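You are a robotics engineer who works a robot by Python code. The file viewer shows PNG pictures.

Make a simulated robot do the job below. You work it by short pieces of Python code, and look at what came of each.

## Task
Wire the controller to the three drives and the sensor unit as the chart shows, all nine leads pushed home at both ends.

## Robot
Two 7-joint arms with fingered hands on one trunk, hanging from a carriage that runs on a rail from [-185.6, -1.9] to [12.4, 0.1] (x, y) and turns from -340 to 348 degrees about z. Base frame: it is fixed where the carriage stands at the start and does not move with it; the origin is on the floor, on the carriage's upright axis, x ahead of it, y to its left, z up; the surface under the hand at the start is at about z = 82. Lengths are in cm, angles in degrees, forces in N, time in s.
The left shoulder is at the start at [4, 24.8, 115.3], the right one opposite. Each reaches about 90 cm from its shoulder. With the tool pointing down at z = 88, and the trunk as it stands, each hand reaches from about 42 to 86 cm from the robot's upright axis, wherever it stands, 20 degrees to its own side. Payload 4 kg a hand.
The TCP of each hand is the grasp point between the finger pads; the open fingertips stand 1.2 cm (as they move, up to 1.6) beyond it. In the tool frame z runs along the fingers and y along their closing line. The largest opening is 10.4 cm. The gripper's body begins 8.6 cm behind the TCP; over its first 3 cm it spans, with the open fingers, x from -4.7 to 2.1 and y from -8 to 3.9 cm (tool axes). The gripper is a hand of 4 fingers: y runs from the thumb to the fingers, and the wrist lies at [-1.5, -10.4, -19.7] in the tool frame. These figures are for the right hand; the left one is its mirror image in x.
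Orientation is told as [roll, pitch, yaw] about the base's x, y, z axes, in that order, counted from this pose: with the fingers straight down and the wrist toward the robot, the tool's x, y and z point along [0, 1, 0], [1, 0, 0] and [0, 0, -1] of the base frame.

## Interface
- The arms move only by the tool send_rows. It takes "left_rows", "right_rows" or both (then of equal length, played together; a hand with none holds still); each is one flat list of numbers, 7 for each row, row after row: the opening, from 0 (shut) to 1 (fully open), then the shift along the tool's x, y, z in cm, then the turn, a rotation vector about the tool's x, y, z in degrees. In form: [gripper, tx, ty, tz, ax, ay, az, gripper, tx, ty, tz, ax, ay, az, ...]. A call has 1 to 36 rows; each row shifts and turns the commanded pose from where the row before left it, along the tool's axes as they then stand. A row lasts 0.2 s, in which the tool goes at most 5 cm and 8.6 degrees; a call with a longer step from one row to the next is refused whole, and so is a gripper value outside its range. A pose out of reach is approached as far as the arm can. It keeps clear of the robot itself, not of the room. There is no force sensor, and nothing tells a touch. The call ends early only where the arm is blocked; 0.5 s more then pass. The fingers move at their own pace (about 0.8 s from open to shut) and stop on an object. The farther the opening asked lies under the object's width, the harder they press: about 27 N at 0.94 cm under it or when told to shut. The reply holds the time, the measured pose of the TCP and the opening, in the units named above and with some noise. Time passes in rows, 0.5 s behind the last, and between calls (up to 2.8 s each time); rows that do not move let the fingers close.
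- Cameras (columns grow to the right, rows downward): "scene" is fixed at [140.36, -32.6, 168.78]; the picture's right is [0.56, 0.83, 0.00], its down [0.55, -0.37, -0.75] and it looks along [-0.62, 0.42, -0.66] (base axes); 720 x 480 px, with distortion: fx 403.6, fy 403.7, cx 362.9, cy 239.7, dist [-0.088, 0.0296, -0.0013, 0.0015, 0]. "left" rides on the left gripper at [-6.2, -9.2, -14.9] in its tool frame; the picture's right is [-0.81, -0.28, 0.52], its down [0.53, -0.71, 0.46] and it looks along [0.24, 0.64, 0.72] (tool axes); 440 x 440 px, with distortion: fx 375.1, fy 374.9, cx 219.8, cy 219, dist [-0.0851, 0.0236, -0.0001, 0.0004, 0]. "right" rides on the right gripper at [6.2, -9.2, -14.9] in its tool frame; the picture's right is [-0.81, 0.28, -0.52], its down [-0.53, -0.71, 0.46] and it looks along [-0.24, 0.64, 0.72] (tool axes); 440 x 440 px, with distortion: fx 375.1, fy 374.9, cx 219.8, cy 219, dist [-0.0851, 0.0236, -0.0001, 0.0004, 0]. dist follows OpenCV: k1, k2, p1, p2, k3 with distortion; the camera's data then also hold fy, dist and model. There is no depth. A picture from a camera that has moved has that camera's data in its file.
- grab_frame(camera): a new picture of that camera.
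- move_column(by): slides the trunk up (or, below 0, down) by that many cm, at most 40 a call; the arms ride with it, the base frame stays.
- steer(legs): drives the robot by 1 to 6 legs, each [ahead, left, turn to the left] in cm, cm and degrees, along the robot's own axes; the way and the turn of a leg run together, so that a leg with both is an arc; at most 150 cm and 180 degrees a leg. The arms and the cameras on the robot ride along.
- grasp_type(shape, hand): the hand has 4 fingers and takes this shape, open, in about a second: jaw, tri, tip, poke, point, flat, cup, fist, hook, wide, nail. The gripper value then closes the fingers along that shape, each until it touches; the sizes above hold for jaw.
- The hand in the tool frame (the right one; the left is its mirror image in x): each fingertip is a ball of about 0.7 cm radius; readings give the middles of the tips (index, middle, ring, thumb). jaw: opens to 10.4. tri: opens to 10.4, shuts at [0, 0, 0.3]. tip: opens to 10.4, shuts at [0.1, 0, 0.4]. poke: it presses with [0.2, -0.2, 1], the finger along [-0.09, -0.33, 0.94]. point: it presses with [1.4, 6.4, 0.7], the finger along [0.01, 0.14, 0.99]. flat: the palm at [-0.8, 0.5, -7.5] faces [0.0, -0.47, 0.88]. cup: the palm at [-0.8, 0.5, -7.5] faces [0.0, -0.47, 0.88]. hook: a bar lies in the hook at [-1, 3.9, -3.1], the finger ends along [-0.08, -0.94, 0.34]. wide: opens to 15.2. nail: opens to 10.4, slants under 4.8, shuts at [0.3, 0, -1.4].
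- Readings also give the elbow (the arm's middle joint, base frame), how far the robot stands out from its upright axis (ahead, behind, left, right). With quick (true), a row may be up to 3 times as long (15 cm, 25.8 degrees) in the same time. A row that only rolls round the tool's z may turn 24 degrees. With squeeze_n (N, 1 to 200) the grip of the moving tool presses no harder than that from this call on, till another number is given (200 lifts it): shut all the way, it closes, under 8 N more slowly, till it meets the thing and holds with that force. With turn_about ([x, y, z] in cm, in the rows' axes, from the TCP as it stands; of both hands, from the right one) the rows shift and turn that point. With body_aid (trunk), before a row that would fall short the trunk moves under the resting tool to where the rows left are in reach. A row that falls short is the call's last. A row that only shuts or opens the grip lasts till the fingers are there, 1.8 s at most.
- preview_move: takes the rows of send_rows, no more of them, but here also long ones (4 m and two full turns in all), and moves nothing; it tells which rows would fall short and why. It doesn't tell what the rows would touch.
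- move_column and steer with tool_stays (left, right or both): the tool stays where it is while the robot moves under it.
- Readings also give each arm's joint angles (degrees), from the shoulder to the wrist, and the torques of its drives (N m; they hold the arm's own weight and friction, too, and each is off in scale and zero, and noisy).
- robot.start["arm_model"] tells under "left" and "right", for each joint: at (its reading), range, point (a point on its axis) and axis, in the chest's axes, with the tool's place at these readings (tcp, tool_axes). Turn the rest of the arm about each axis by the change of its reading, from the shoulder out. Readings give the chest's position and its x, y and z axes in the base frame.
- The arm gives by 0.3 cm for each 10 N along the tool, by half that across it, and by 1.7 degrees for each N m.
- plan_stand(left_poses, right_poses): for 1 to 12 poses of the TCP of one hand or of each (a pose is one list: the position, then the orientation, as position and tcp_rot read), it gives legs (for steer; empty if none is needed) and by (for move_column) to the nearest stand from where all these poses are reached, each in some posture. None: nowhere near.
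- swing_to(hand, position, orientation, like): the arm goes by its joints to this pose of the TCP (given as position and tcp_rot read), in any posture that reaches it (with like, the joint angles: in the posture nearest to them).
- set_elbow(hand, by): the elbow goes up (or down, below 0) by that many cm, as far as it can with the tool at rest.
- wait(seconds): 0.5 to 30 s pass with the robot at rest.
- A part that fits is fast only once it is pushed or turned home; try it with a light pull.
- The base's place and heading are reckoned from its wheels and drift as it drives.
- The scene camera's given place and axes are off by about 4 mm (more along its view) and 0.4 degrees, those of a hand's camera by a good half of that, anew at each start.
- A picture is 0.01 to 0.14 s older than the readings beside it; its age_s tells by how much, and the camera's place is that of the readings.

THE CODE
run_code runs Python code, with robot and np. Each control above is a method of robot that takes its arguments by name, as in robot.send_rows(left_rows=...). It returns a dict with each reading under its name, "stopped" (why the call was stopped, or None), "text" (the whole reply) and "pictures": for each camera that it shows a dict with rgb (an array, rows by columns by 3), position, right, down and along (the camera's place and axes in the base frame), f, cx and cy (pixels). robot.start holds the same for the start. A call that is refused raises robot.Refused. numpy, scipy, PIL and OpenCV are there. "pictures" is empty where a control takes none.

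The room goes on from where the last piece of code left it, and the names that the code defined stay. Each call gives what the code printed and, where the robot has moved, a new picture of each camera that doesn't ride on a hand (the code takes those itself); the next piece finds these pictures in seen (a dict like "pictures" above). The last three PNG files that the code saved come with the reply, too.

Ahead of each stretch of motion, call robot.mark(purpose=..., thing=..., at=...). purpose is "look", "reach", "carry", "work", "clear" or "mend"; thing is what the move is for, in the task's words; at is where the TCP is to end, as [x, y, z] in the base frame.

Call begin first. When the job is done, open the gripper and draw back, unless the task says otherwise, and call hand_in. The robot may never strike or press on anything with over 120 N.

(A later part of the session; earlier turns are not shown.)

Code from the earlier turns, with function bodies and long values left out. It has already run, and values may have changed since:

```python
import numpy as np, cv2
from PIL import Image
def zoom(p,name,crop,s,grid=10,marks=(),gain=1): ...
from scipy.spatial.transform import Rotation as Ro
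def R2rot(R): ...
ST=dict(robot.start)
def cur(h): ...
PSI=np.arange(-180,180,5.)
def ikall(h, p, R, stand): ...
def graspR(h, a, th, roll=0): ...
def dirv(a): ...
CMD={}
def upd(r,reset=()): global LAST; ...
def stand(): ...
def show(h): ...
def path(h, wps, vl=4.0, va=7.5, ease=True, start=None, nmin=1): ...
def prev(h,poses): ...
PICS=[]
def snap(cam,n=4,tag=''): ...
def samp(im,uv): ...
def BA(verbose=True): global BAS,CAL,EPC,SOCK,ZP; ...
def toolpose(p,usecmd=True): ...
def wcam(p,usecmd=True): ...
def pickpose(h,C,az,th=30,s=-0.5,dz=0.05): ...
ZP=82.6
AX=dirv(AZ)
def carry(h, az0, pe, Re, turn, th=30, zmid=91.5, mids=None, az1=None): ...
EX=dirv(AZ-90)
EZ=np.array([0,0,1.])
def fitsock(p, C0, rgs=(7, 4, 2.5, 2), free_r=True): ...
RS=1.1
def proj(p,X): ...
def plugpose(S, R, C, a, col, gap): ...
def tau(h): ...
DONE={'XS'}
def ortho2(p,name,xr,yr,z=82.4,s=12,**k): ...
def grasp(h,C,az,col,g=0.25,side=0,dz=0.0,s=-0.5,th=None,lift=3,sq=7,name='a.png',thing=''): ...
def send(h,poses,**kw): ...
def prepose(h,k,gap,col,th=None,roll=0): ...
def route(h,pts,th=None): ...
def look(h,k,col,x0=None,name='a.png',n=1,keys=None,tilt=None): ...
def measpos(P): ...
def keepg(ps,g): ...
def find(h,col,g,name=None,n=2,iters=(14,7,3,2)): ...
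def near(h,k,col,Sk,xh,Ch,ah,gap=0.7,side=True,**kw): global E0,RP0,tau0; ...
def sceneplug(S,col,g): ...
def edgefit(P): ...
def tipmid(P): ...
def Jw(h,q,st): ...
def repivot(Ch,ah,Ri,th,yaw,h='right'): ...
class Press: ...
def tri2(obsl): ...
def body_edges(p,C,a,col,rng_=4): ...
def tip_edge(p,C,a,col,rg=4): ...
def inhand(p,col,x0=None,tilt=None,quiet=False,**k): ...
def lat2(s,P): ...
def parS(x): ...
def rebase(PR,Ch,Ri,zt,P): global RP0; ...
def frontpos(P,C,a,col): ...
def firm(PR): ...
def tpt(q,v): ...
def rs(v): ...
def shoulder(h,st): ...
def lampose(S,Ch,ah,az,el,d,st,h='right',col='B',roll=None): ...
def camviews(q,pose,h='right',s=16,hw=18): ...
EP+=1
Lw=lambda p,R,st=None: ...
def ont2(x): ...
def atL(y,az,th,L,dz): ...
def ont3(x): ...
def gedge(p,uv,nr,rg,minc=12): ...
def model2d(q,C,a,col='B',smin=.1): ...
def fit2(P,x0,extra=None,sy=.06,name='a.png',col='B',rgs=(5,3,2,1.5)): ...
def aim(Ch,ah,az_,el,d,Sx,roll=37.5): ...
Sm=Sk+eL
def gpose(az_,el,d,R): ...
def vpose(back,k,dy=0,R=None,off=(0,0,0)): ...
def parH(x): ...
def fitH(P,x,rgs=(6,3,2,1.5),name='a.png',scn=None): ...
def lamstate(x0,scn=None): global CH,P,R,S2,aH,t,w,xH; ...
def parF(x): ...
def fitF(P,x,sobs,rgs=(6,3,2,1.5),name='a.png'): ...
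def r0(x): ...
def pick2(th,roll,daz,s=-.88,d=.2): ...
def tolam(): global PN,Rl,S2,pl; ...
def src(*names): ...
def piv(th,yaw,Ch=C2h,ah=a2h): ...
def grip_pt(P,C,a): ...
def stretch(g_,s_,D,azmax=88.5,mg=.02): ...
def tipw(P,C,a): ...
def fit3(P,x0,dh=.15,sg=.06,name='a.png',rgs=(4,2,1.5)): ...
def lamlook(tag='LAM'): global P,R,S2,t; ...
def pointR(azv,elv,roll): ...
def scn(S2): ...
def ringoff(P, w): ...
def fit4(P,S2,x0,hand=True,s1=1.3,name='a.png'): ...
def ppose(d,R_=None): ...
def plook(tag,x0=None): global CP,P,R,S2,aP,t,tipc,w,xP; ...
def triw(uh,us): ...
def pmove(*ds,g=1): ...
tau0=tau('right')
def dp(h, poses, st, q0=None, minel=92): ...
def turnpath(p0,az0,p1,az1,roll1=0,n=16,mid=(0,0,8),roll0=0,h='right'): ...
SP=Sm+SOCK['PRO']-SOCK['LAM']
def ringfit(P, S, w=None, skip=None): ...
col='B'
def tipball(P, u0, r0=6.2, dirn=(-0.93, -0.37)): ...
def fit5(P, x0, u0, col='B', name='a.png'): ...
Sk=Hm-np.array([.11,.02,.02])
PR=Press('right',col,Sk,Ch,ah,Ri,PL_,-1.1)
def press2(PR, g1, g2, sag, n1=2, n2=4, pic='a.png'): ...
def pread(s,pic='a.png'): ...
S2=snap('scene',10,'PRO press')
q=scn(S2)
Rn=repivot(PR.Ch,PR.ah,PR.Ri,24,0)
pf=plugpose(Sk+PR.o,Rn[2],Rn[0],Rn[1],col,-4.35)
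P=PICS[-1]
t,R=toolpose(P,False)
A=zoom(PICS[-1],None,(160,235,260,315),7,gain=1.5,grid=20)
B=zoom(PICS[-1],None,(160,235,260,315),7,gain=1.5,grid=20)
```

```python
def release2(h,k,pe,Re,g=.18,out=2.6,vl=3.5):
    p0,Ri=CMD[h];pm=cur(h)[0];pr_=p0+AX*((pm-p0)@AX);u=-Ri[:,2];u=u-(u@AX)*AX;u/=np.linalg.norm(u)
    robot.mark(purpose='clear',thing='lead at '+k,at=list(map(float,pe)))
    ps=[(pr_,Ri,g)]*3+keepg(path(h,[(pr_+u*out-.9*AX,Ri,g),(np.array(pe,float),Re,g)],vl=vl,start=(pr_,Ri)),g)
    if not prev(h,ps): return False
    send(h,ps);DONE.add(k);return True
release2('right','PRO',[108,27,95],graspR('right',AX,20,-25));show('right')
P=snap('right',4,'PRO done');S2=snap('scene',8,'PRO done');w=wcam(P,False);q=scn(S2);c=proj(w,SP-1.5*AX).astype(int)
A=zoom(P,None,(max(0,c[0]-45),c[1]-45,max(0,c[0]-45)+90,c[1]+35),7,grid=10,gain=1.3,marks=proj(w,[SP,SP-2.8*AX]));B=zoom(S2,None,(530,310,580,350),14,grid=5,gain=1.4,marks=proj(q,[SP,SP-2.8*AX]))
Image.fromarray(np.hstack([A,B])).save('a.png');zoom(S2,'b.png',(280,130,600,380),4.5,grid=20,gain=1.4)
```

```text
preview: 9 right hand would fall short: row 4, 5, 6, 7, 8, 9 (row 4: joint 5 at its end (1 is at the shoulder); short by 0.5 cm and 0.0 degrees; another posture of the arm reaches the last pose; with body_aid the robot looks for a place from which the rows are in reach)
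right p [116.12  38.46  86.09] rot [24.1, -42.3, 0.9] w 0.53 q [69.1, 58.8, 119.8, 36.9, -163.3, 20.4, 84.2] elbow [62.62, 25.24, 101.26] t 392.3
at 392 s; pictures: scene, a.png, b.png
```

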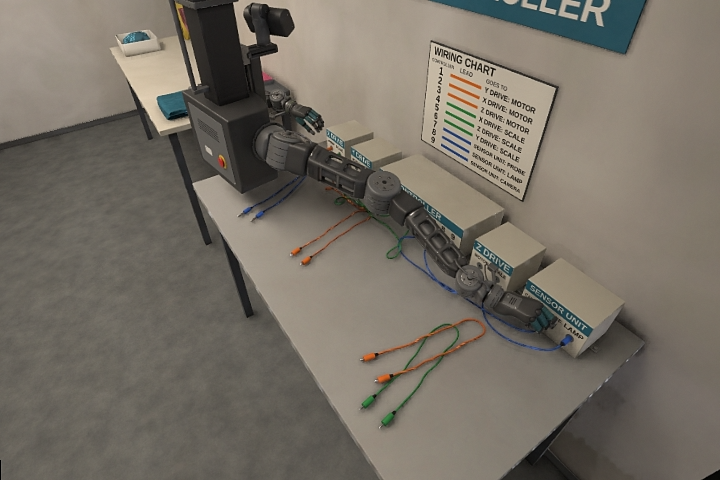

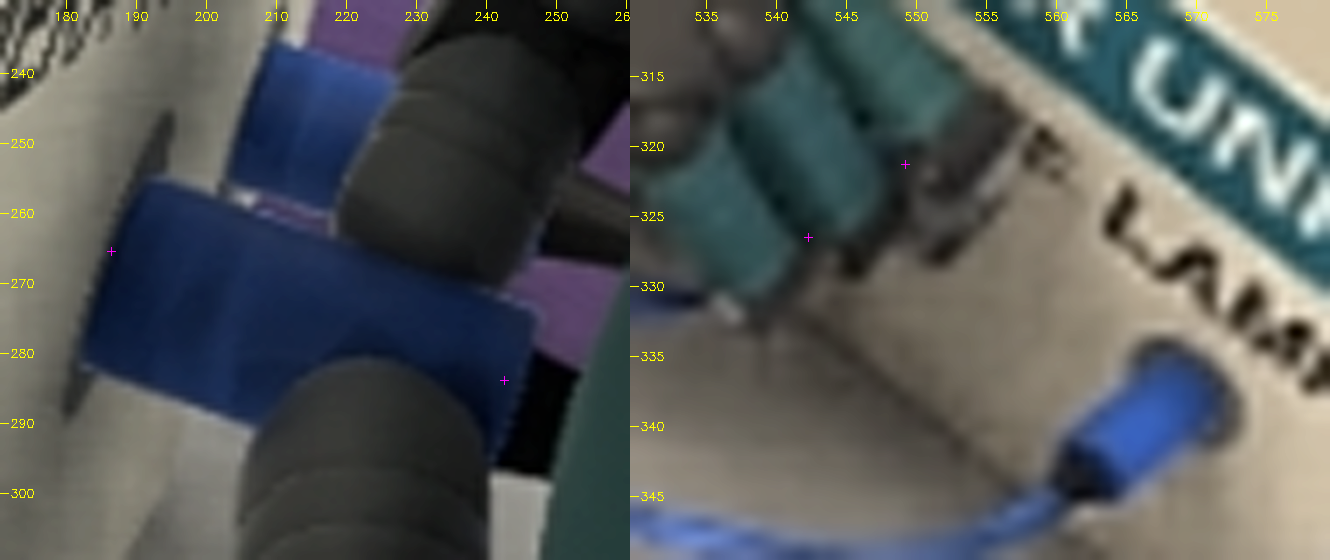

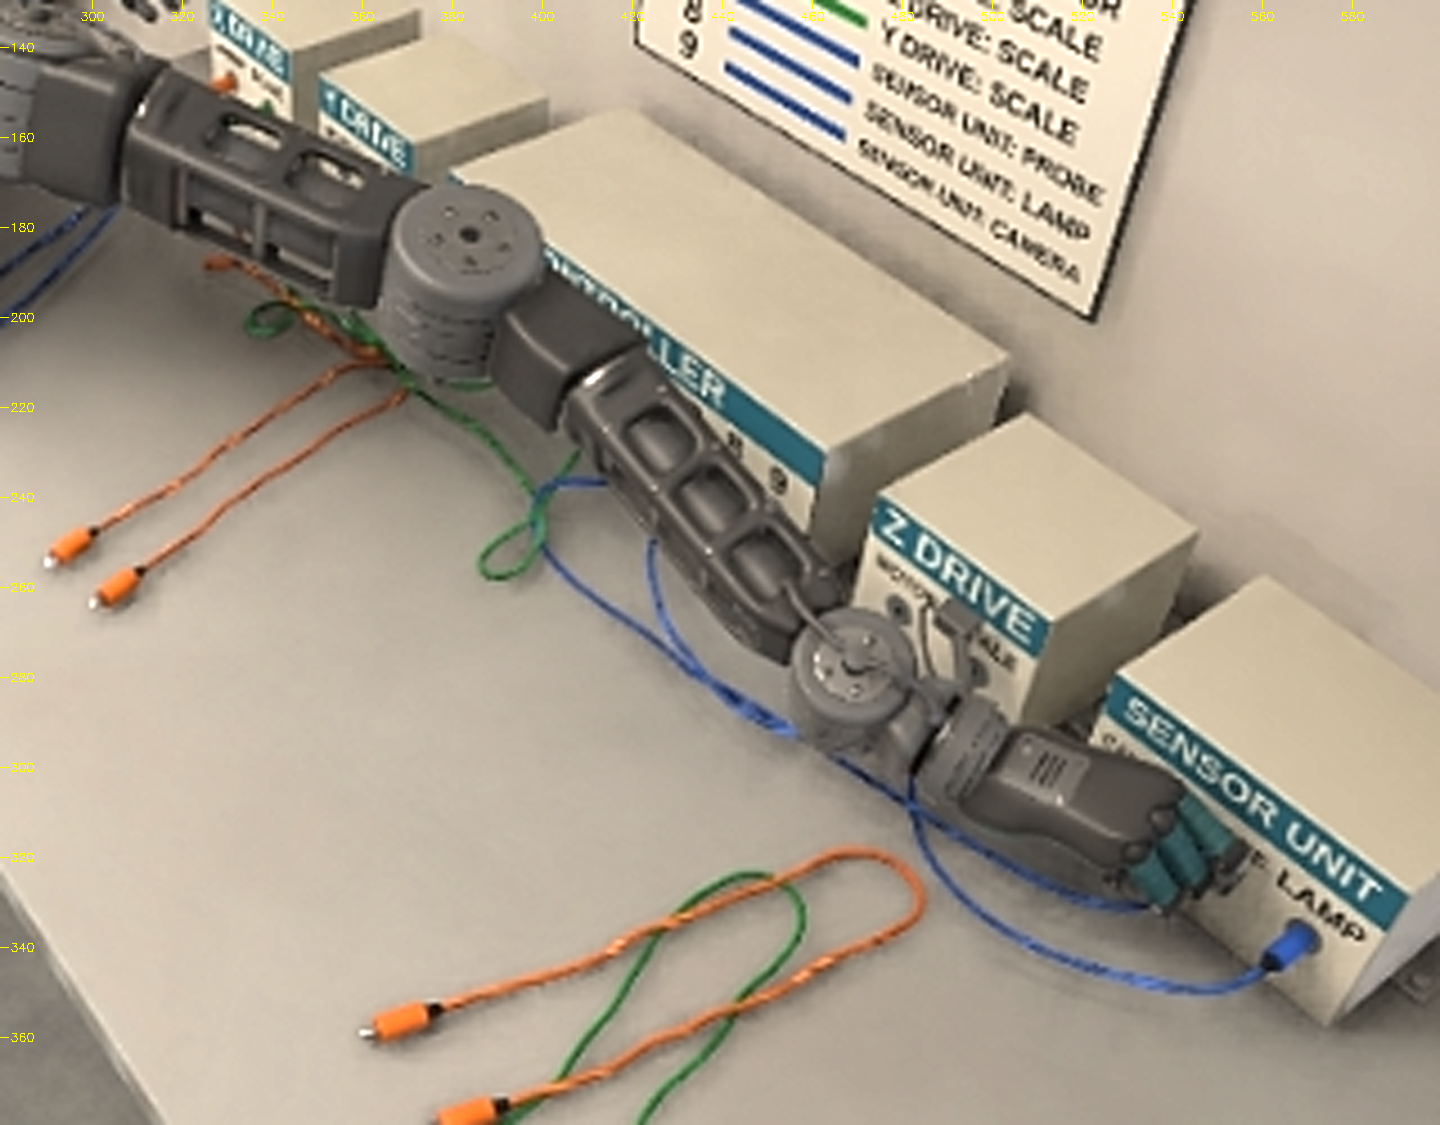

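```python
p0,Ri=CMD['right'];pm=cur('right')[0];pr_=p0+AX*((pm-p0)@AX);u=-Ri[:,2];u=u-(u@AX)*AX;u/=np.linalg.norm(u);Tm=np.array([.2,0,-1.45])
def relpath(th1,ro1,pe,Re,out=2.6,g=.18,bk=.9):
    R1=graspR('right',AX,th1,ro1);p1=pr_+Ri@Tm+u*out-bk*AX-R1@Tm
    return [(pr_,Ri,g)]*3+keepg(path('right',[(p1,R1,g),(np.array(pe,float),Re,g)],vl=3.5,start=(pr_,Ri)),g)
for th1,ro1,pe,az_,the,roe in [(18,-42,[108,27,95],70,14,-25),(24,-34,[108,27,95],70,14,-20),(18,-35,[108,27,95],60,14,-20),(30,-42,[108,27,95],90,25,-25),(24,-50,[108,27,95],70,14,-40),(16,-42,[105,24,95],55,14,-26)]:
    ps=relpath(th1,ro1,pe,graspR('right',dirv(az_),the,roe));print(th1,ro1,az_,the,roe,'cam y %.1f'%max((p+R@[6.2,-9.2,-14.9])[1] for p,R,_ in ps),end=' ');prev('right',ps)
for p,R,_ in relpath(24,-42,[108,27,95],graspR('right',AX,20,-25))[2:6]:
    Q,E=ikall('right',p,R,stand());print([(int(PSI[i]),int(Q[1,i,4]),int(Q[1,i,5]),int(E[i,2])) for i in range(len(PSI)) if -150<=PSI[i]<=-60 and PSI[i]%15==0])
```

```text
18 -42 70 14 -25 cam y 38.5 preview: 9 right hand would fall short: row 4, 5, 6, 7, 8, 9 (row 4: joint 5 at its end (1 is at the shoulder); short by 0.9 cm and 2.0 degrees; another posture of the arm reaches the last pose; with body_aid the robot looks for a place from which the rows are in reach)
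24 -34 70 14 -20 cam y 37.9 preview: 10 right hand would fall short: row 4, 5, 6, 7, 8, 9, 10 (row 4: joint 5 at its end (1 is at the shoulder); short by 1.0 cm and 3.0 degrees; another posture of the arm reaches the last pose; with body_aid the robot looks for a place from which the rows are in reach)
18 -35 60 14 -20 cam y 39.2 preview: 11 right hand would fall short: row 4, 5, 6, 7, 8, 9, 10, 11 (row 4: joint 5 at its end (1 is at the shoulder); short by 0.8 cm and 3.0 degrees; another posture of the arm reaches the last pose; with body_aid the robot looks for a place from which the rows are in reach)
30 -42 90 25 -25 cam y 37.9 preview: 10 right hand would fall short: row 6, 7, 8, 10 (row 6: joint 5, 7 at its end (1 is at the shoulder); short by 1.9 cm and 3.0 degrees; another posture of the arm reaches the last pose; with body_aid the robot looks for a place from which the rows are in reach)
24 -50 70 14 -40 cam y 37.9 preview: 10 every row is in reach
16 -42 55 14 -26 cam y 39.5 preview: 11 right hand would fall short: row 4 (row 4: joint 5 at its end (1 is at the shoulder); short by 0.5 cm and 1.0 degrees; another posture of the arm reaches the last pose; with body_aid the robot looks for a place from which the rows are in reach)
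[(-150, -170, 23, 105), (-135, -166, 22, 103), (-120, -164, 21, 101), (-105, -162, 19, 99), (-90, -160, 18, 97), (-75, -160, 16, 95), (-60, -162, 15, 94)]
[(-150, -172, 26, 107), (-135, -170, 26, 105), (-120, -168, 24, 103), (-105, -167, 23, 100), (-90, -166, 22, 97), (-75, -166, 21, 95), (-60, -167, 19, 93)]
[(-150, 177, 29, 111), (-135, 177, 29, 108), (-120, 178, 29, 105), (-105, 178, 29, 101), (-90, 179, 29, 98), (-75, -179, 29, 94), (-60, -179, 29, 92)]
[(-150, 165, 29, 115), (-135, 164, 31, 111), (-120, 165, 33, 107), (-105, 166, 35, 103), (-90, 168, 37, 99), (-75, 170, 39, 95), (-60, 173, 40, 92)]
at 392 s; pictures: scene
```

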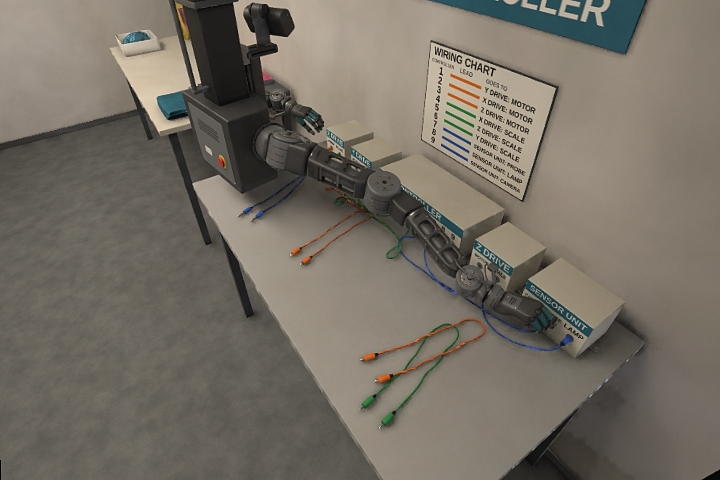

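```python
ps=relpath(24,-50,[108,27,95],graspR('right',dirv(70),14,-40));robot.mark(purpose='clear',thing='blue lead 7 at PROBE',at=[108,27,95])
send('right',ps);DONE.add('PRO');show('right')
P=snap('right',4,'PRO done');S2=snap('scene',8,'PRO done');w=wcam(P,False);q=scn(S2);c=proj(w,SP-1.5*AX).astype(int);print(c)
zoom(P,'a.png',(0,0,440,440),2,grid=40,gain=1.2);zoom(S2,'b.png',(530,305,585,355),16,grid=5,gain=1.4,marks=proj(q,[SP,SP-2.8*AX,Sm,Sm-2.8*AX]))
print([(Q['tag'],np.round(Q['stand']).tolist(),np.round(Q['q']).astype(int).tolist()) for Q in PICS if Q['cam']=='right' and Q['tag'] in('over plug','before C2','before YS','before XM','before C7','before C8')])
```

```text
r p [108.05  26.84  95.22] err [ 0.05 -0.16  0.22] w 2.0 q [105, 37, 102, 82, -157, 10, 61] t 394.6
right p [108.05  26.84  95.22] rot [14.2, -39.9, -20.0] w 2.0 q [104.9, 36.7, 101.7, 82.1, -156.9, 9.9, 60.6] elbow [53.93, 34.36, 113.42] t 394.6
[-42 298]
[('over plug', [-10.0, -0.0, 70.0, 146.0], [-40, 58, -25, 105, 83, -46, -92]), ('before C2', [-10.0, -0.0, 70.0, 146.0], [-1, 11, 9, 77, -20, -48, 80]), ('over plug', [-10.0, -0.0, 70.0, 146.0], [51, 58, -140, 109, -43, 1, 72]), ('before XM', [-10.0, -0.0, 70.0, 146.0], [10, 15, -69, 87, -22, -95, 144]), ('over plug', [12.0, 0.0, 70.0, 138.0], [-1, 70, -32, 64, -56, 71, 75]), ('over plug', [12.0, 0.0, 70.0, 138.0], [11, 65, -39, 49, -68, 87, 55]), ('before YS', [12.0, 0.0, 70.0, 138.0], [-2, 15, -52, 105, 147, 99, -54]), ('over plug', [12.0, 0.0, 70.0, 138.0], [-63, 83, -2, 109, -76, 52, 67]), ('before C7', [12.0, 0.0, 70.0, 138.0], [71, 66, -119, 95, 32, -50, 143]), ('over plug', [12.0, 0.0, 70.0, 128.0], [26, 77, -57, 45, 110, -99, -149]), ('before C8', [12.0, 0.0, 70.0, 128.0], [1, 39, 2, 100, 16, -82, 79]), ('before C8', [12.0, 0.0, 70.0, 128.0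], [1, 39, 2, 100, 16, -82, 79]), ('over plug', [12.0, 0.0, 70.0, 128.0], [-19, 74, 0, 67, 96, -106, -133]), ('over plug', [12.0, 0.0, 99.0, 100.0], [75, 68, 75, 28, -100, -64, 106]), ('over plug', [12.0, 0.0, 99.0, 108.0], [91, 40, 98, 130, -124, -81, 114])]
at 395 s; pictures: scene, a.png, b.png
```

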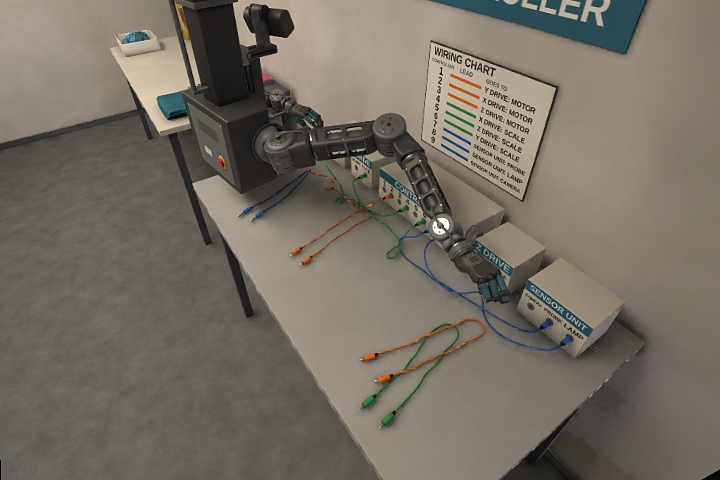

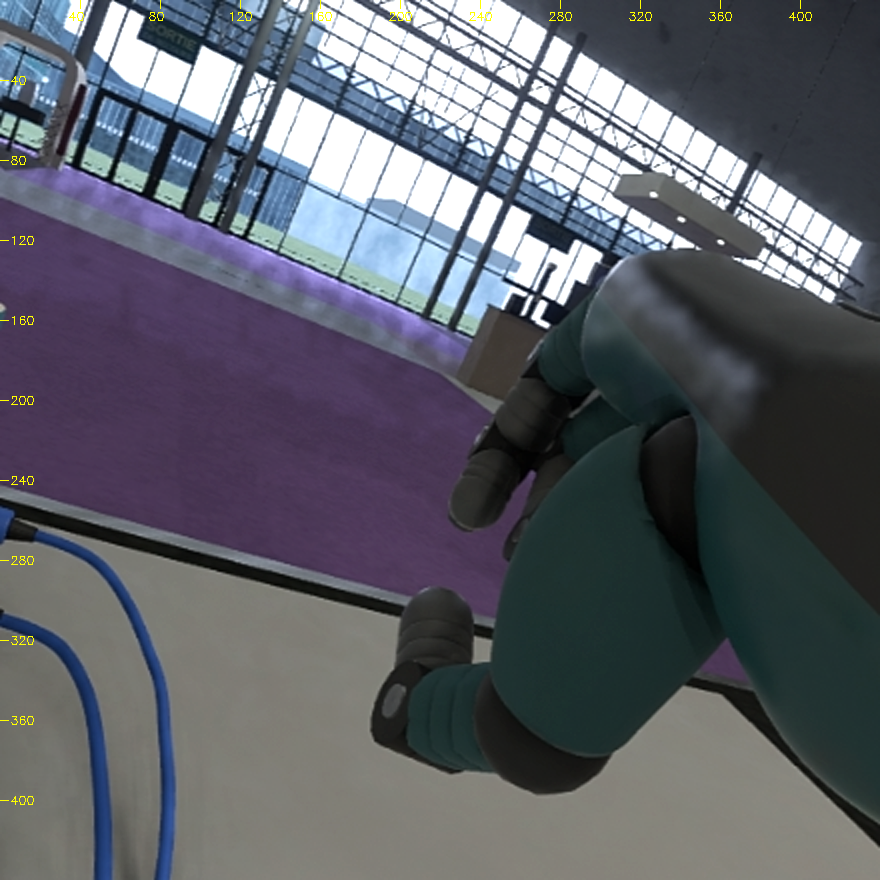

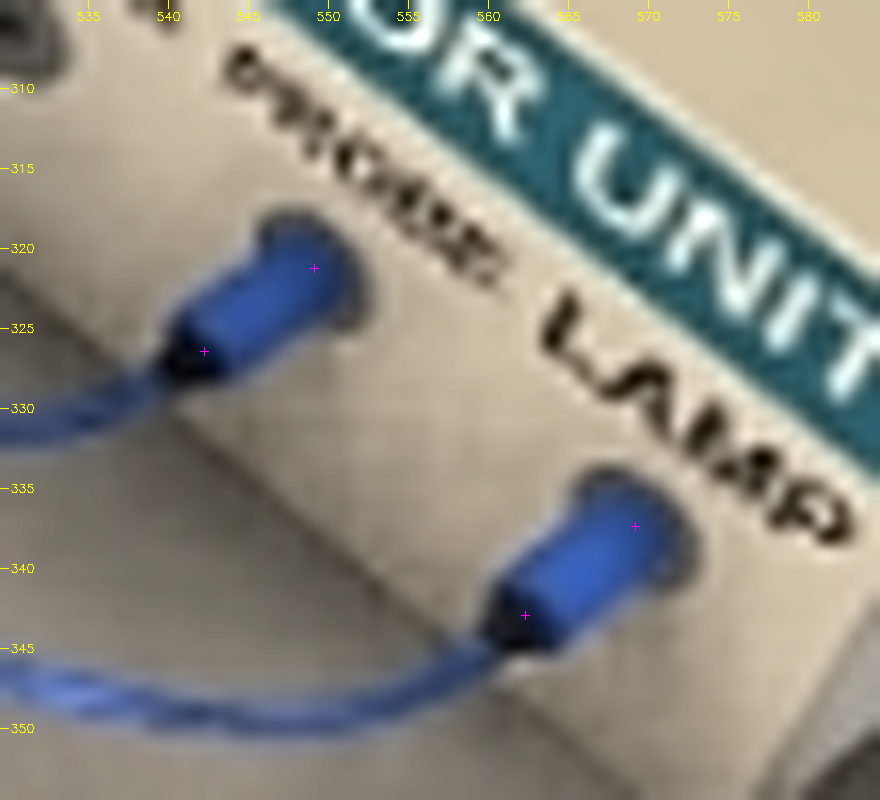

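```python
S2=snap('scene',10,'before OB');ortho2(S2,'a.png',(0,90),(-15,42),s=14)
OB1=[52.3,.7,81.3];OB2=[57.5,2,81.3];C1p=[45.4,35,86];YMp=[27.4,35,86]
for H in (98.7,85,70,55):
  for z in (128,138):
    st=(12.2,.1,H,z);o='H %d z %d'%(H,z)
    for nm,p0,a0,p1 in (('OB1-C1',OB1,-72,C1p),('OB2-YM',OB2,-78,YMp),('OB1-YM',OB1,-72,YMp),('OB2-C1',OB2,-78,C1p)):
        for a1 in (90.5,-269.5):
            r=dp('right',turnpath(p0,a0,p1,a1,0,n=12),st);o+=' | %s %s %3d m%3d'%(nm,'ccw' if a1>0 else 'cw',min(999,r[1]),r[0][:,-1].min()) if r else ' | far'
    print(o)
```

```text
far at 7
far at 6
far at 5
far at 8
H 98 z 128 | OB1-C1 ccw 999 m  0 | far | OB2-YM ccw 999 m  0 | far | OB1-YM ccw 999 m -2 | far | OB2-C1 ccw 999 m  1 | far
H 98 z 138 | OB1-C1 ccw  77 m 12 | OB1-C1 cw  94 m  6 | OB2-YM ccw  72 m  8 | OB2-YM cw 111 m  2 | OB1-YM ccw  78 m  8 | OB1-YM cw 123 m  2 | OB2-C1 ccw  67 m  8 | OB2-C1 cw  86 m  7
far at 8
far at 6
far at 5
H 85 z 128 | OB1-C1 ccw  77 m  7 | far | OB2-YM ccw  77 m  7 | far | OB1-YM ccw  77 m  5 | far | OB2-C1 ccw  84 m  9 | OB2-C1 cw 999 m -4
H 85 z 138 | OB1-C1 ccw  42 m 16 | OB1-C1 cw  68 m  9 | OB2-YM ccw  45 m 17 | OB2-YM cw  93 m  4 | OB1-YM ccw  42 m 17 | OB1-YM cw 100 m  4 | OB2-C1 ccw  44 m 16 | OB2-C1 cw  66 m 10
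far at 6
H 70 z 128 | OB1-C1 ccw  58 m 13 | OB1-C1 cw 999 m  0 | OB2-YM ccw  57 m 16 | OB2-YM cw 999 m -5 | OB1-YM ccw  56 m 14 | far | OB2-C1 ccw  61 m 13 | OB2-C1 cw 116 m  2
H 70 z 138 | OB1-C1 ccw  35 m 18 | OB1-C1 cw  52 m 14 | OB2-YM ccw  35 m 18 | OB2-YM cw  66 m  9 | OB1-YM ccw  36 m 18 | OB1-YM cw  67 m  9 | OB2-C1 ccw  34 m 18 | OB2-C1 cw  51 m 15
H 55 z 128 | OB1-C1 ccw  37 m 18 | OB1-C1 cw  60 m  9 | OB2-YM ccw  39 m 15 | OB2-YM cw  95 m  3 | OB1-YM ccw  39 m 15 | OB1-YM cw 115 m  2 | OB2-C1 ccw  37 m 18 | OB2-C1 cw  56 m 11
H 55 z 138 | OB1-C1 ccw  34 m 19 | OB1-C1 cw  45 m 22 | OB2-YM ccw  37 m 15 | OB2-YM cw  55 m 16 | OB1-YM ccw  38 m 15 | OB1-YM cw  55 m 16 | OB2-C1 ccw  33 m 19 | OB2-C1 cw  44 m 24
at 395 s; pictures: a.png
```

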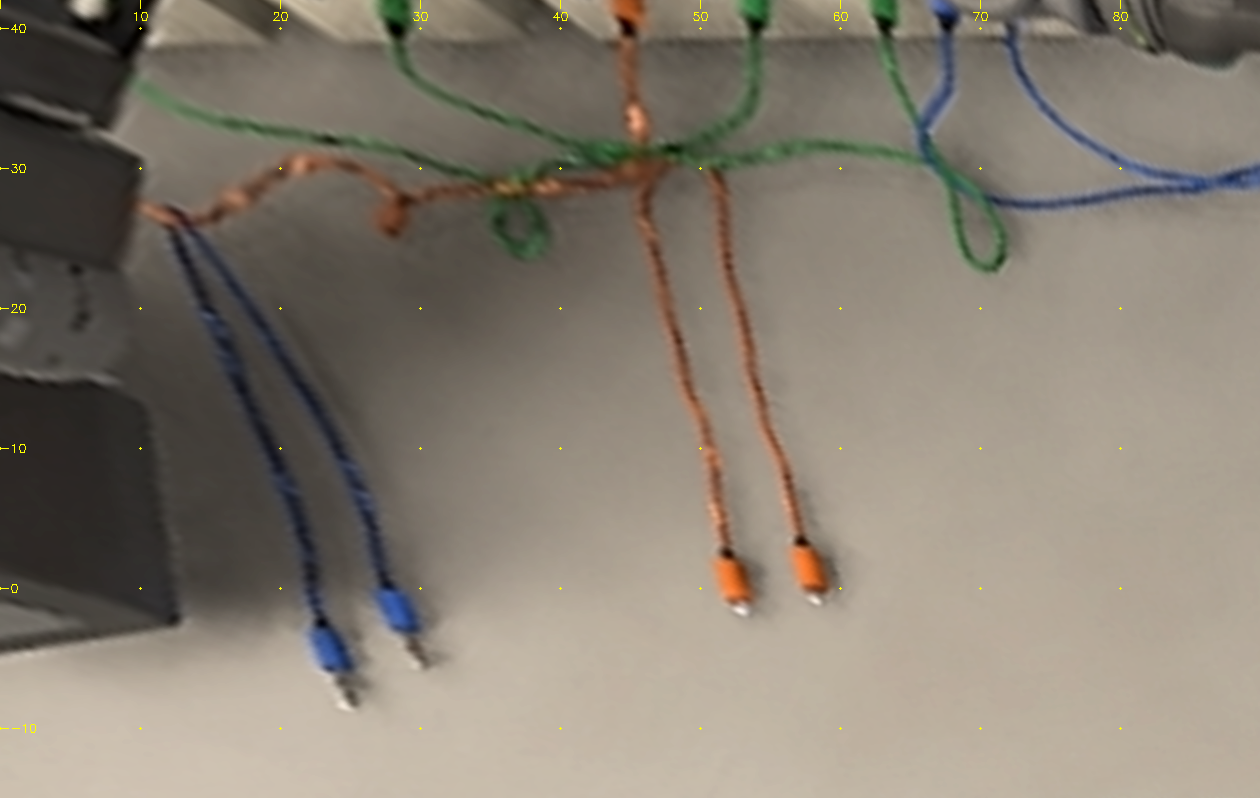

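```python
robot.mark(purpose='reach',thing='orange lead 1, first plug',at=[52.3,.7,84])
r=robot.move_column(by=138-stand()[3],tool_stays='left');upd(r,['left','right'])
r=robot.steer(legs=[[0,0,-28.7]],tool_stays='left');upd(r,['left','right']);EP+=1;print(stand(),r['text'][:200]);show('right');show('left')
S2=snap('scene',6,'before OB');X=sceneplug(S2,'O',[52.3,.7])
az0=np.degrees(np.arctan2(*(CMD['right'][1][:2,0][::-1])));print(az0)
pp,Rg=pickpose('right',[X[0],X[1],ZP],-72,th=14,s=-0.5,dz=0);pe=pp+[0,0,3]
w_=carry('right',az0,pe,Rg,-1,th=14,az1=-72,zmid=104);w_=[(p,R,.23) for p,R,_ in w_];ps=path('right',w_)
print(np.round([p for p,_,_ in w_],1))
r=dp('right',[(p,R) for p,R,_ in ps[::2]],stand(),q0=np.array(ST['right_joint angles']));print(r[1]);print(np.round(r[0][::2]).astype(int))
fw=turnpath(pp,-72,[45.4,33,86],90.5,0,n=12,mid=(4,0,9))
print(prev('right',ps[::2]+[(pp,Rg,.23)]+[(p,R,0) for p,R in fw]))
```

```text
(12.1, 0.11, np.float64(69.81277353809675), 137.92) time: 404.1
left_position: [-5.56, 39.37, 88.66]
left_tcp_rot: [20.4, -34.9, 5.8]
left_gripper_width: 4.09
left_shape: jaw
left_fingertips: [[-0.64, 2.83, 0.38], [1.12, 2.79, 0.38], [2.73, 2.78, -0.07
right p [109.12 -22.86 125.5 ] rot [14.1, -39.9, -48.9] w 2.0 q [105.1, 36.9, 101.8, 81.8, -155.6, 9.9, 59.0] elbow [65.24, 9.63, 143.74] t 404.1
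left p [-5.56 39.37 88.66] rot [20.4, -34.9, 5.8] w 4.09 q [-46.0, 54.5, -4.2, 103.8, -13.3, 35.1, 23.6] elbow [-38.43, 10.77, 122.65] t 404.1
scene [51.14  7.93 82.56]
50.25289191454293
[[ 97.3 -16.5 114.5]
 [ 80.   -7.3 104. ]
 [ 62.8   1.9  93.8]
 [ 51.    8.3  84.1]]
63.44376470861711
[[ 104   35  104   84 -136    8   41 -130   28]
 [  73   15   98   90 -127  -34   73  -95   37]
 [  74    0  105   97 -134  -52   97 -100   23]
 [  86   -6  123  102 -142  -59  125 -120   17]
 [  88  -11  137  105 -128  -62  145 -130   10]
 [  81  -19  142  103 -100  -64  160 -130    4]]
preview: 24 right hand would fall short: row 15, 16, 17, 18, 19, 20, 21, 22, 23, 24 (row 15: joint 2, 3 at its end (1 is at the shoulder); short by 1.2 cm and 5.0 degrees; another posture of the arm reaches the last pose; with body_aid the robot looks for a place from which the rows are in reach)
False
at 404 s; pictures: scene
```

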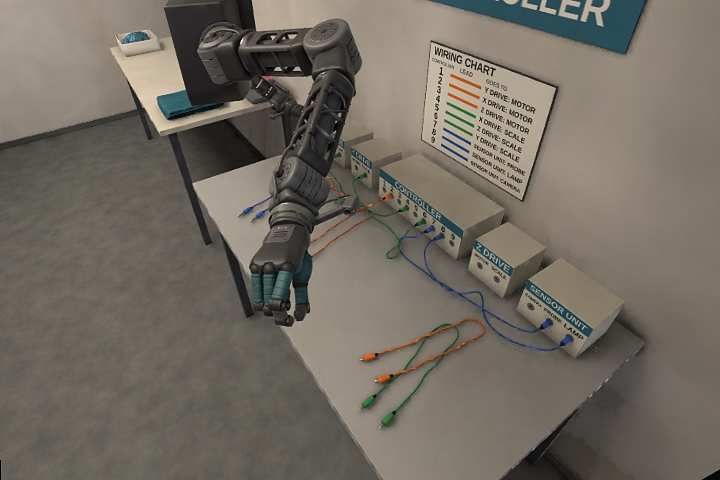

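```python
S1=[Q for Q in PICS if Q['tag']=='before OB'][0];X=sceneplug(S1,'O',[52.3,.7]);X2=sceneplug(S1,'O',[57.6,1.5])
for a1 in (90.5,-269.5):
  for nm,p0,a0,p1 in (('OB1-C1',OB1,-72,C1p),('OB2-YM',OB2,-78,YMp)):
    r=dp('right',turnpath(p0,a0,p1,a1,0,n=13),stand());print(nm,a1,r[1]);print(np.round(r[0][::3]).astype(int))
```

```text
scene [52.39  0.53 82.56]
scene [57.81  1.37 82.56]
OB1-C1 90.5 37.634760717257684
[[  49   75 -112  103  -77   54   70  115   35]
 [  66   62 -116  112  -91   79   66  105   31]
 [  78   44 -124  113  -98   90   50  110   23]
 [  76   34 -123  110 -119   97   23  110   18]
 [  74   28 -128  103 -143   84   -7  115   19]]
OB2-YM 90.5 37.16781559068885
[[  45   76 -105   95  -69   57   63  115   42]
 [  66   61 -116  111  -88   77   69  105   31]
 [  77   34 -123  112  -92   89   59  110   24]
 [  77   12 -126  104 -104   96   37  115   19]
 [  71    1 -127   93 -129   93    5  115   20]]
OB1-C1 -269.5 53.700553348714095
[[ -24   61  -22  103   79  -80 -110   80   35]
 [ -37   43   10  112   81  -79  -75   55   29]
 [ -40   29   14  126   60  -59  -27   40   18]
 [ -32   13   -3  128    0  -57   38   15   16]
 [  -7    5  -25  103  -36  -85  100   10   28]]
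OB2-YM -269.5 67.32431711794491
[[ -21   61  -18   95   85  -82 -114   80   33]
 [ -37   42   10  113   81  -75  -71   55   29]
 [ -42   26    5  132   46  -55  -16   35   12]
 [ -32   12  -25  129  -25  -61   57    5   15]
 [  -5   -6  -45   93  -47  -96  115    5   17]]
at 404 s; pictures: none, as the robot has not moved
```

```python
pp,Rg=pickpose('right',[X[0],X[1],ZP],-72,th=14,s=-0.5,dz=0);ph=pp+[1.5,-1.5,9.5]
Q,E=ikall('right',ph,Rg,stand());i=list(PSI).index(95);print(np.round(Q[:2,i]),E[i]);like=Q[1,i]
r=robot.swing_to(hand='right',position=ph.tolist(),orientation=list(map(float,R2rot(Rg))),like=like.tolist());upd(r,['right']);show('right');print(r['text'][:150])
ps=keepg(path('right',[(pp+[0,0,3],Rg,.23)],vl=3),.23)
for a1,mid in((90.5,(4,0,9)),(-269.5,(-4,0,9))):
    fw=turnpath(pp,-72,[45.4,33,86],a1,0,n=14,mid=mid);print(a1,prev('right',ps+[(pp,Rg,.23)]+[(p,R,0) for p,R in fw]+[(fw[-1][0]+[0,5.5,0],fw[-1][1],0)]))
```

```text
[[ -52.   77.    5.  118.   92.  -76. -107.]
 [ -52.   77.    5.  118.  -88.   76.   73.]] [ 65.32 -18.98 131.25]
right p [53.72 -0.74 90.73] rot [14.0, 0.0, -162.0] w 1.99 q [-52.8, 77.3, 5.8, 118.2, -87.8, 75.5, 73.1] elbow [65.28, -18.71, 131.43] t 411.3
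time: 411.3
left_position: [-5.58, 39.4, 88.67]
left_tcp_rot: [20.5, -34.8, 5.9]
left_gripper_width: 4.09
left_shape: jaw
left_fingertips: [[-0.64, 2.
preview: 20 every row is in reach
90.5 True
preview: 20 right hand would fall short: row 15, 16, 17, 18, 19, 20 (row 15: joint 5, 7 at its end (1 is at the shoulder); short by 0.6 cm and 3.0 degrees; another posture of the arm reaches the last pose; with body_aid the robot looks for a place from which the rows are in reach)
-269.5 False
at 411 s; pictures: scene
```

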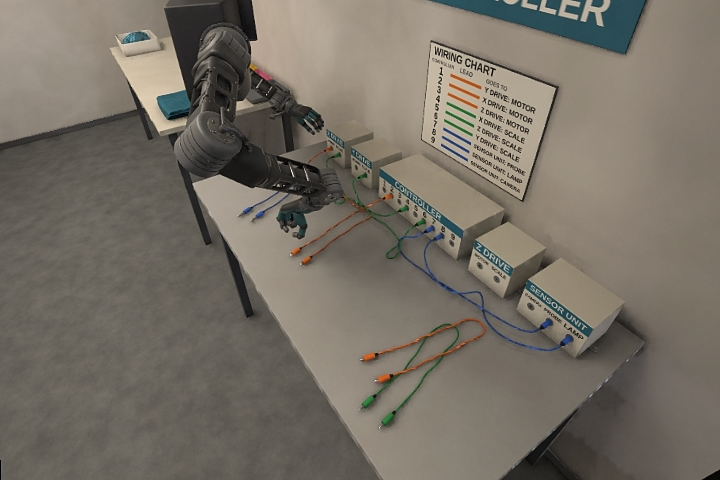

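```python
pp,Rg=pickpose('right',[X2[0],X2[1],ZP],-77,th=14,s=-0.5,dz=0)
ps=keepg(path('right',[(pp+[0,0,3],Rg,.23)],vl=3),.23)
fw=turnpath(pp,-77,[27.4,33,86],90.5,0,n=16,mid=(6,0,9));ok=prev('right',ps+[(pp,Rg,.23)]+[(p,R,0) for p,R in fw]+[(fw[-1][0]+[0,5.5,0],fw[-1][1],0)])
if ok:
    robot.mark(purpose='reach',thing='orange lead 1, first plug',at=pp.tolist())
    send('right',ps);C_,az,n=find('right','O',[X2[0],X2[1],-77],'b.png')
```

```text
preview: 22 every row is in reach
r p [57.64  1.8  84.28] err [-0.03  0.09  0.13] w 2.36 q [-26, 66, -15, 100, -92, 81, 67] t 412.6
plug [ 57.74   1.32 -73.28] n 42 mad 0.12 mean -0.02
at 413 s; pictures: scene, b.png
```

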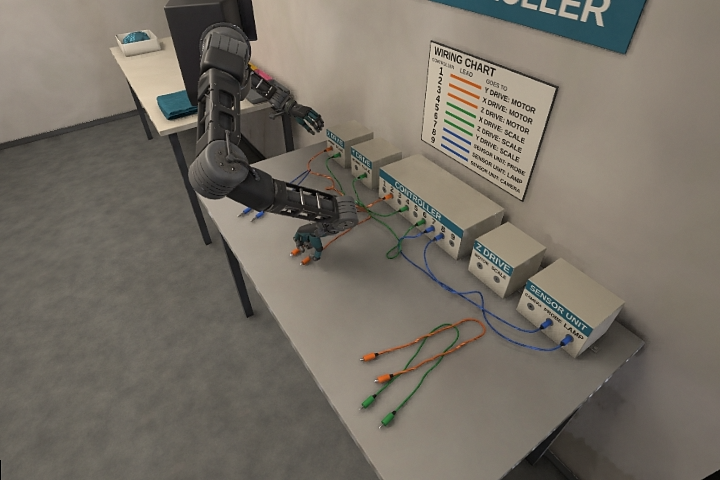

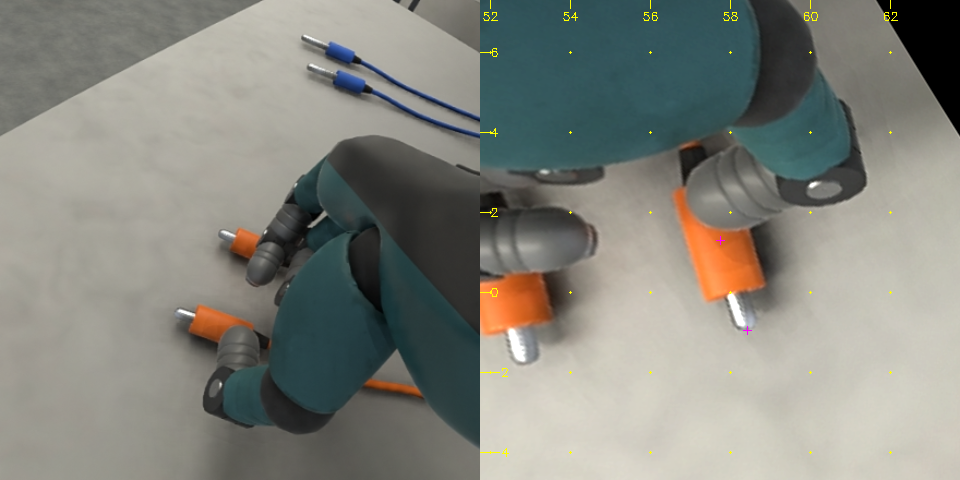

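```python
xh,Ch,ah=grasp('right',C_,az,'O',g=0.23,dz=-0.03,s=-.65,thing='orange lead 1, first plug to Y DRIVE MOTOR')
k,col='YM','O'
pe,Re=prepose('right',k,3.5,col,14,roll=0)
ps=keepg(path('right',route('right',[((59.5,4,90),-45),((54,15,94),10),((38,25,93.5),62)])+[(pe,Re,None)]),0)
ok=abs(xh[3]-14)<7 and prev('right',ps+[(pe+AX*5.5,Re,0)])
if ok:
    robot.mark(purpose='carry',thing='orange lead 1, first plug to Y DRIVE MOTOR',at=pe.tolist())
    send('right',ps,squeeze_n=10);show('right')
    (xh,Ch,ah),Sk=look('right',k,col,xh,n=3,name='b.png');PL_=PICS[-1]
```

```text
r p [57.68  1.89 81.17] err [0.15 0.1  0.05] w 2.37 q [-20, 61, -21, 95, -97, 83, 64] t 413.6
down [ 0.28  1.84 -1.43  0.14 -1.87 -1.57] [ 1.76  9.5   4.27  2.22  0.18 -0.13 -0.09]
r p [57.56  1.89 81.23] err [0.03 0.1  0.11] w 1.33 q [-20, 62, -20, 95, -97, 83, 64] t 414.3
r p [57.59  1.85 83.94] err [ 0.06  0.06 -0.18] w 0.82 q [-24, 65, -17, 100, -94, 83, 66] t 415.7
(raw face 6.2 rim 0) inhand [ 0.86 -0.08 -1.02 10.48 -3.24 -0.26  0.96] face 6.2 sd 0.2 n 56 rim 0 tip 1 mad 0.10 alts [(np.float64(6.2), np.float64(0.54))] pin [ 3.17 -0.21 -0.59] sep 2.51 d 0.27
preview: 25 every row is in reach
r p [27.49 33.19 85.66] err [ 0.04  0.07 -0.23] w 0.8 q [66, 4, -124, 95, -135, 97, 4] t 421.1
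right p [27.49 33.19 85.66] rot [14.0, 0.2, 0.7] w 0.8 q [66.4, 4.1, -124.2, 95.3, -134.6, 96.9, 3.7] elbow [46.5, 22.81, 123.62] t 421.1
(raw face 6.8 rim 1) inhand [ 0.91 -0.11 -1.12 10.75 -2.58 -0.41  0.89] face 5.5 sd 0.2 n 55 rim 1 tip 1 mad 0.25 alts [(np.float64(5.5), np.float64(1.12))] pin [ 3.22 -0.21 -0.68] sep 2.44 d 0.19
no sockets
at 421 s; pictures: scene, a.png, b.png
```

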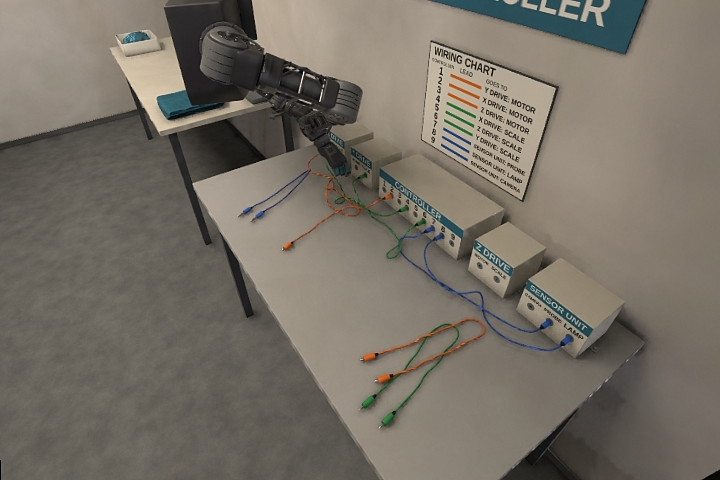

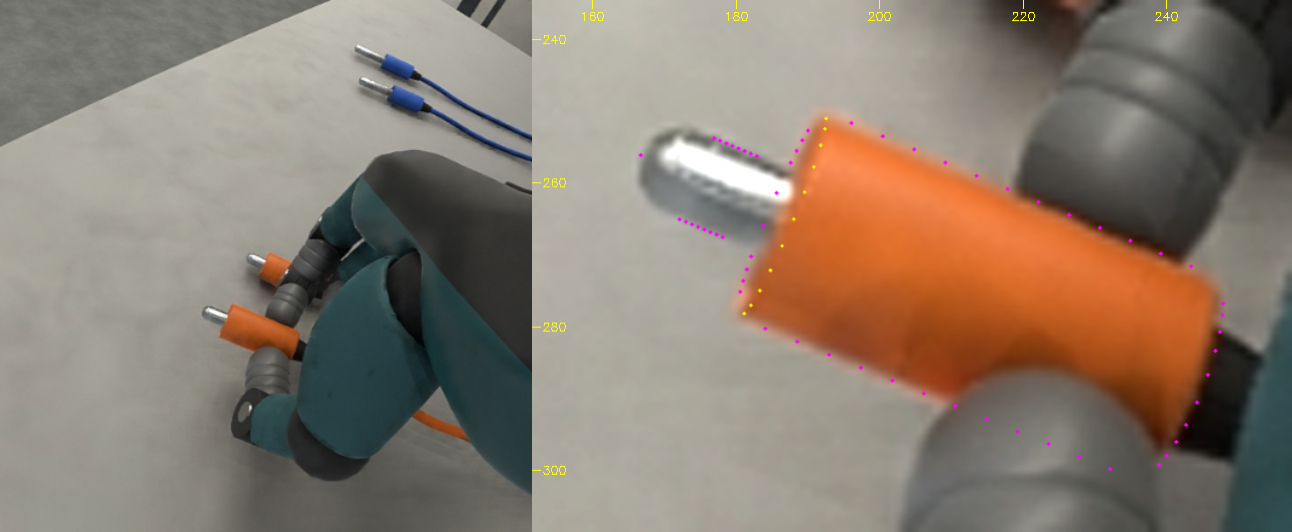

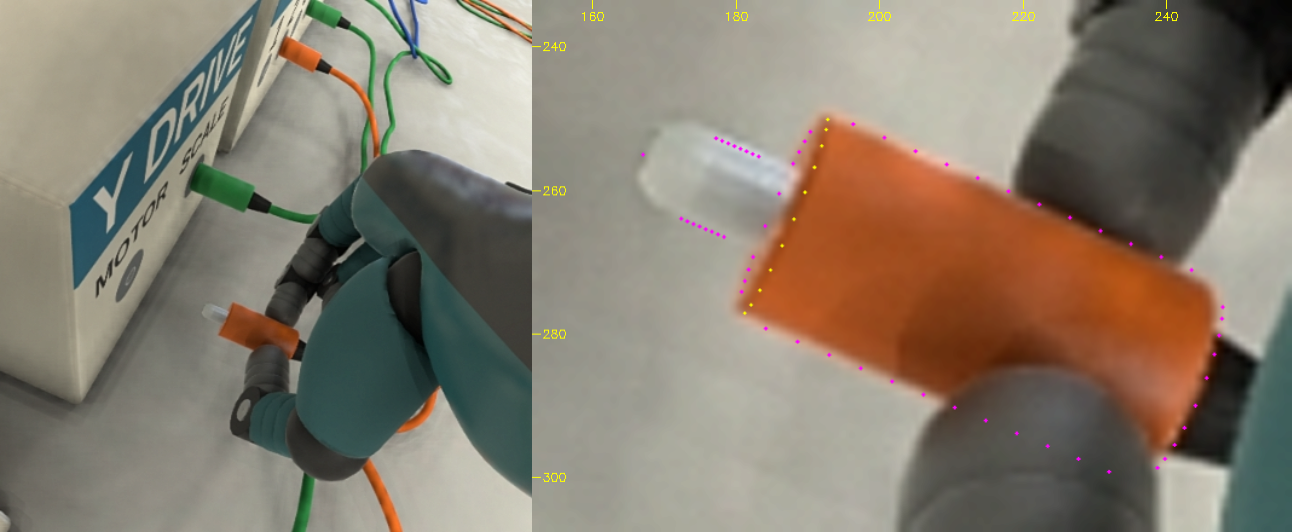

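```python
P=PL_;w=wcam(P,False);wc=wcam(P);print(SOCK['YM'],proj(w,SOCK['YM']),proj(wc,SOCK['YM']),fitsock(wc,SOCK['YM']));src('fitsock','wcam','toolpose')
def ringfind(P,S,w=None,R_=9):
    # search the image offset at which the ring outline fits best, then fit the ring in 3-D
    w=wcam(P,False) if w is None else w;th=np.radians(np.arange(0,360,10))[:,None];ex=np.cross(AX,EZ);g=P['rgb'].astype(float).sum(2,keepdims=True).repeat(3,2)
    U=lambda r:proj(w,S+r*(np.cos(th)*ex+np.sin(th)*EZ));Ui,Uo=U(RS*.8),U(RS*1.25);best=(-1e9,)
    for du in range(-R_,R_+1):
        for dv in range(-R_,R_+1):
            s=np.median(samp(g,Uo+[du,dv])[:,0]-samp(g,Ui+[du,dv])[:,0])+np.mean(samp(g,Uo+[du,dv])[:,0]-samp(g,Ui+[du,dv])[:,0])
            if s>best[0]: best=(s,du,dv)
    D=(S-w['position'])@w['along'];S1=S+(best[1]*w['right']+best[2]*w['down'])*D/375
    return ringfit(P,S1,w)
X,sd,n=ringfind(P,SOCK['YM']);print(X,sd,n,X-SOCK['YM'],'meas-cmd',measpos(P)-P['cmd'][0]);print(ringfind(P,SOCK['YM'],wc))
th=np.radians(np.arange(0,360,30))[:,None];c=proj(w,X).astype(int)
zoom(P,'a.png',(c[0]-30,c[1]-35,c[0]+30,c[1]+35),12,grid=10,gain=1.3,marks=proj(w,X+RS*(np.cos(th)*EX+np.sin(th)*EZ)))
```

```text
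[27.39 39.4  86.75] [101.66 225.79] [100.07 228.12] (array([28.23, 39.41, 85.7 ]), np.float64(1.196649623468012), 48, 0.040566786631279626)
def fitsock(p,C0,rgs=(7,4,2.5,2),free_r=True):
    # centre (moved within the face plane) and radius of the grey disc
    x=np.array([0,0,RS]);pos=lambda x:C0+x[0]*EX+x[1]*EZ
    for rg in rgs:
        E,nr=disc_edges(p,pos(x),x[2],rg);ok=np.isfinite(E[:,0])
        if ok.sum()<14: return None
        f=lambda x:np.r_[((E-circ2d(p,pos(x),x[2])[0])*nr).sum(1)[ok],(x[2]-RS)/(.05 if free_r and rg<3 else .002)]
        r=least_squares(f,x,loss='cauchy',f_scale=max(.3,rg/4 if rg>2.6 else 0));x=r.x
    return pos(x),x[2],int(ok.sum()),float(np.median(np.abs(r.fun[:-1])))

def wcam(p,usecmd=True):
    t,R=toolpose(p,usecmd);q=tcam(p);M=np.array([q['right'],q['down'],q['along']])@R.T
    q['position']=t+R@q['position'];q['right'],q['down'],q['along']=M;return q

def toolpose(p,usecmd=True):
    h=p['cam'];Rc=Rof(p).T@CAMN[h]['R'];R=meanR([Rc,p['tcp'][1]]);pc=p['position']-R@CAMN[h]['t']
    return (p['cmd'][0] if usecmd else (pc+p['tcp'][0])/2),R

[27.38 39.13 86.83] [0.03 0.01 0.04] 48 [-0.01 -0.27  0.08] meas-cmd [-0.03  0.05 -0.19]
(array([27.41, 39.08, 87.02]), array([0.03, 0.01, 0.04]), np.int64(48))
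at 421 s; pictures: a.png
```

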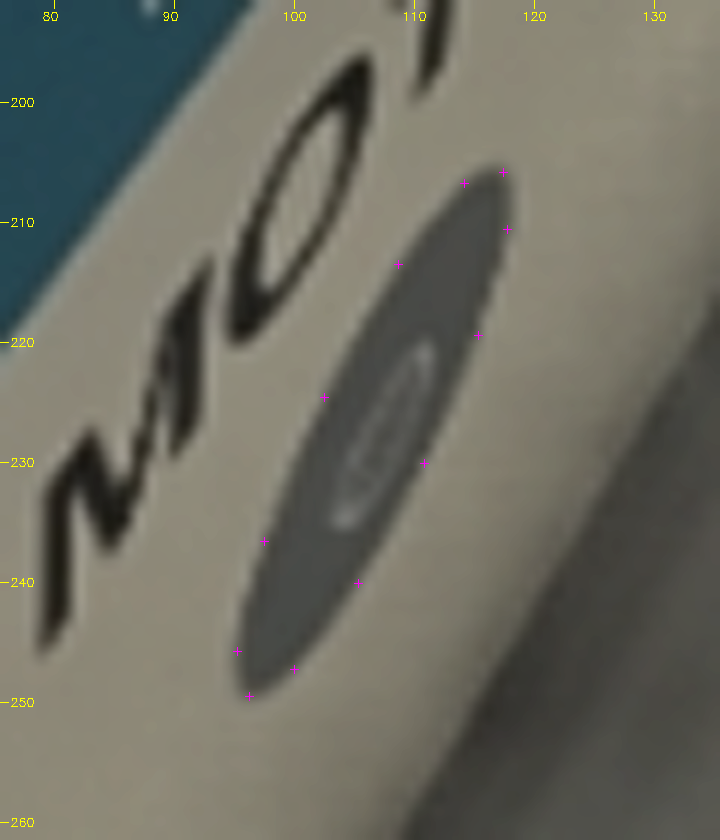

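```python
Sk=ringfind(PL_,SOCK['YM'],wcam(PL_))[0];Ch=np.array([.89,-.1,-1.07])
robot.mark(purpose='work',thing='orange lead 1, first plug into Y DRIVE MOTOR',at=plugpose(Sk,CMD['right'][1],Ch,ah,col,-.95).tolist())
assert PICS[-1] is PL_
Ri,r2=near('right',k,col,Sk,xh,Ch,ah,side=False);PN=PICS[-1];t,R=toolpose(PN,False);Hm=Sk+measpos(PL_)-PL_['cmd'][0]
print('ring now',ringfind(PN,Hm,R_=3),'Hm',Hm,'tip-H',t+R@(Ch+2.35*ah)-Hm,t+R@(r2[1]+2.35*r2[2])-Hm)
Lf=snap('left',8,'side YM');wl=wcam(Lf,False);Xl,sd,n=ringfind(Lf,SOCK['YM'],wl);print(Xl,sd,n);c=proj(wl,Xl-2*AX).astype(int)
zoom(Lf,'b.png',(c[0]-45,c[1]-45,c[0]+45,c[1]+45),10,grid=10,gain=1.6,marks=list(proj(wl,[Xl-g*AX for g in (0,.7,1.65,4.45)]))+[(*u,(255,255,0)) for u in proj(wl,[Xl-g*AX+z*EZ for g in (1.85,4.2) for z in(-.7,.7)])])
```

```text
r p [27.51 35.33 85.64] err [-0.01 -0.02 -0.16] w 0.9 q [66, 3, -122, 89, -130, 96, -1] t 422.2
(raw face 8.5 rim 1) inhand [ 0.9  -0.07 -1.07  9.58 -3.81 -0.54 -0.01] face 7.2 sd 0.2 n 54 rim 1 tip 1 mad 0.25 alts [(np.float64(7.2), np.float64(1.43))] pin [ 3.21 -0.23 -0.68] sep 2.54 d 0.23
err look [-0.03  0.05 -0.19] near [-0.06 -0.03 -0.16] pin moved (base) [-0.02  0.01  0.05]
ring now (array([27.86, 39.29, 86.11]), array([0.45, 0.02, 0.72]), np.int64(37)) Hm [27.38 39.13 86.83] tip-H [-0.03 -0.79  0.04] [-0.05 -0.78  0.09]
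[28.09 39.51 86.91] [0.36 0.1  0.05] 48
at 422 s; pictures: scene, a.png, b.png
```

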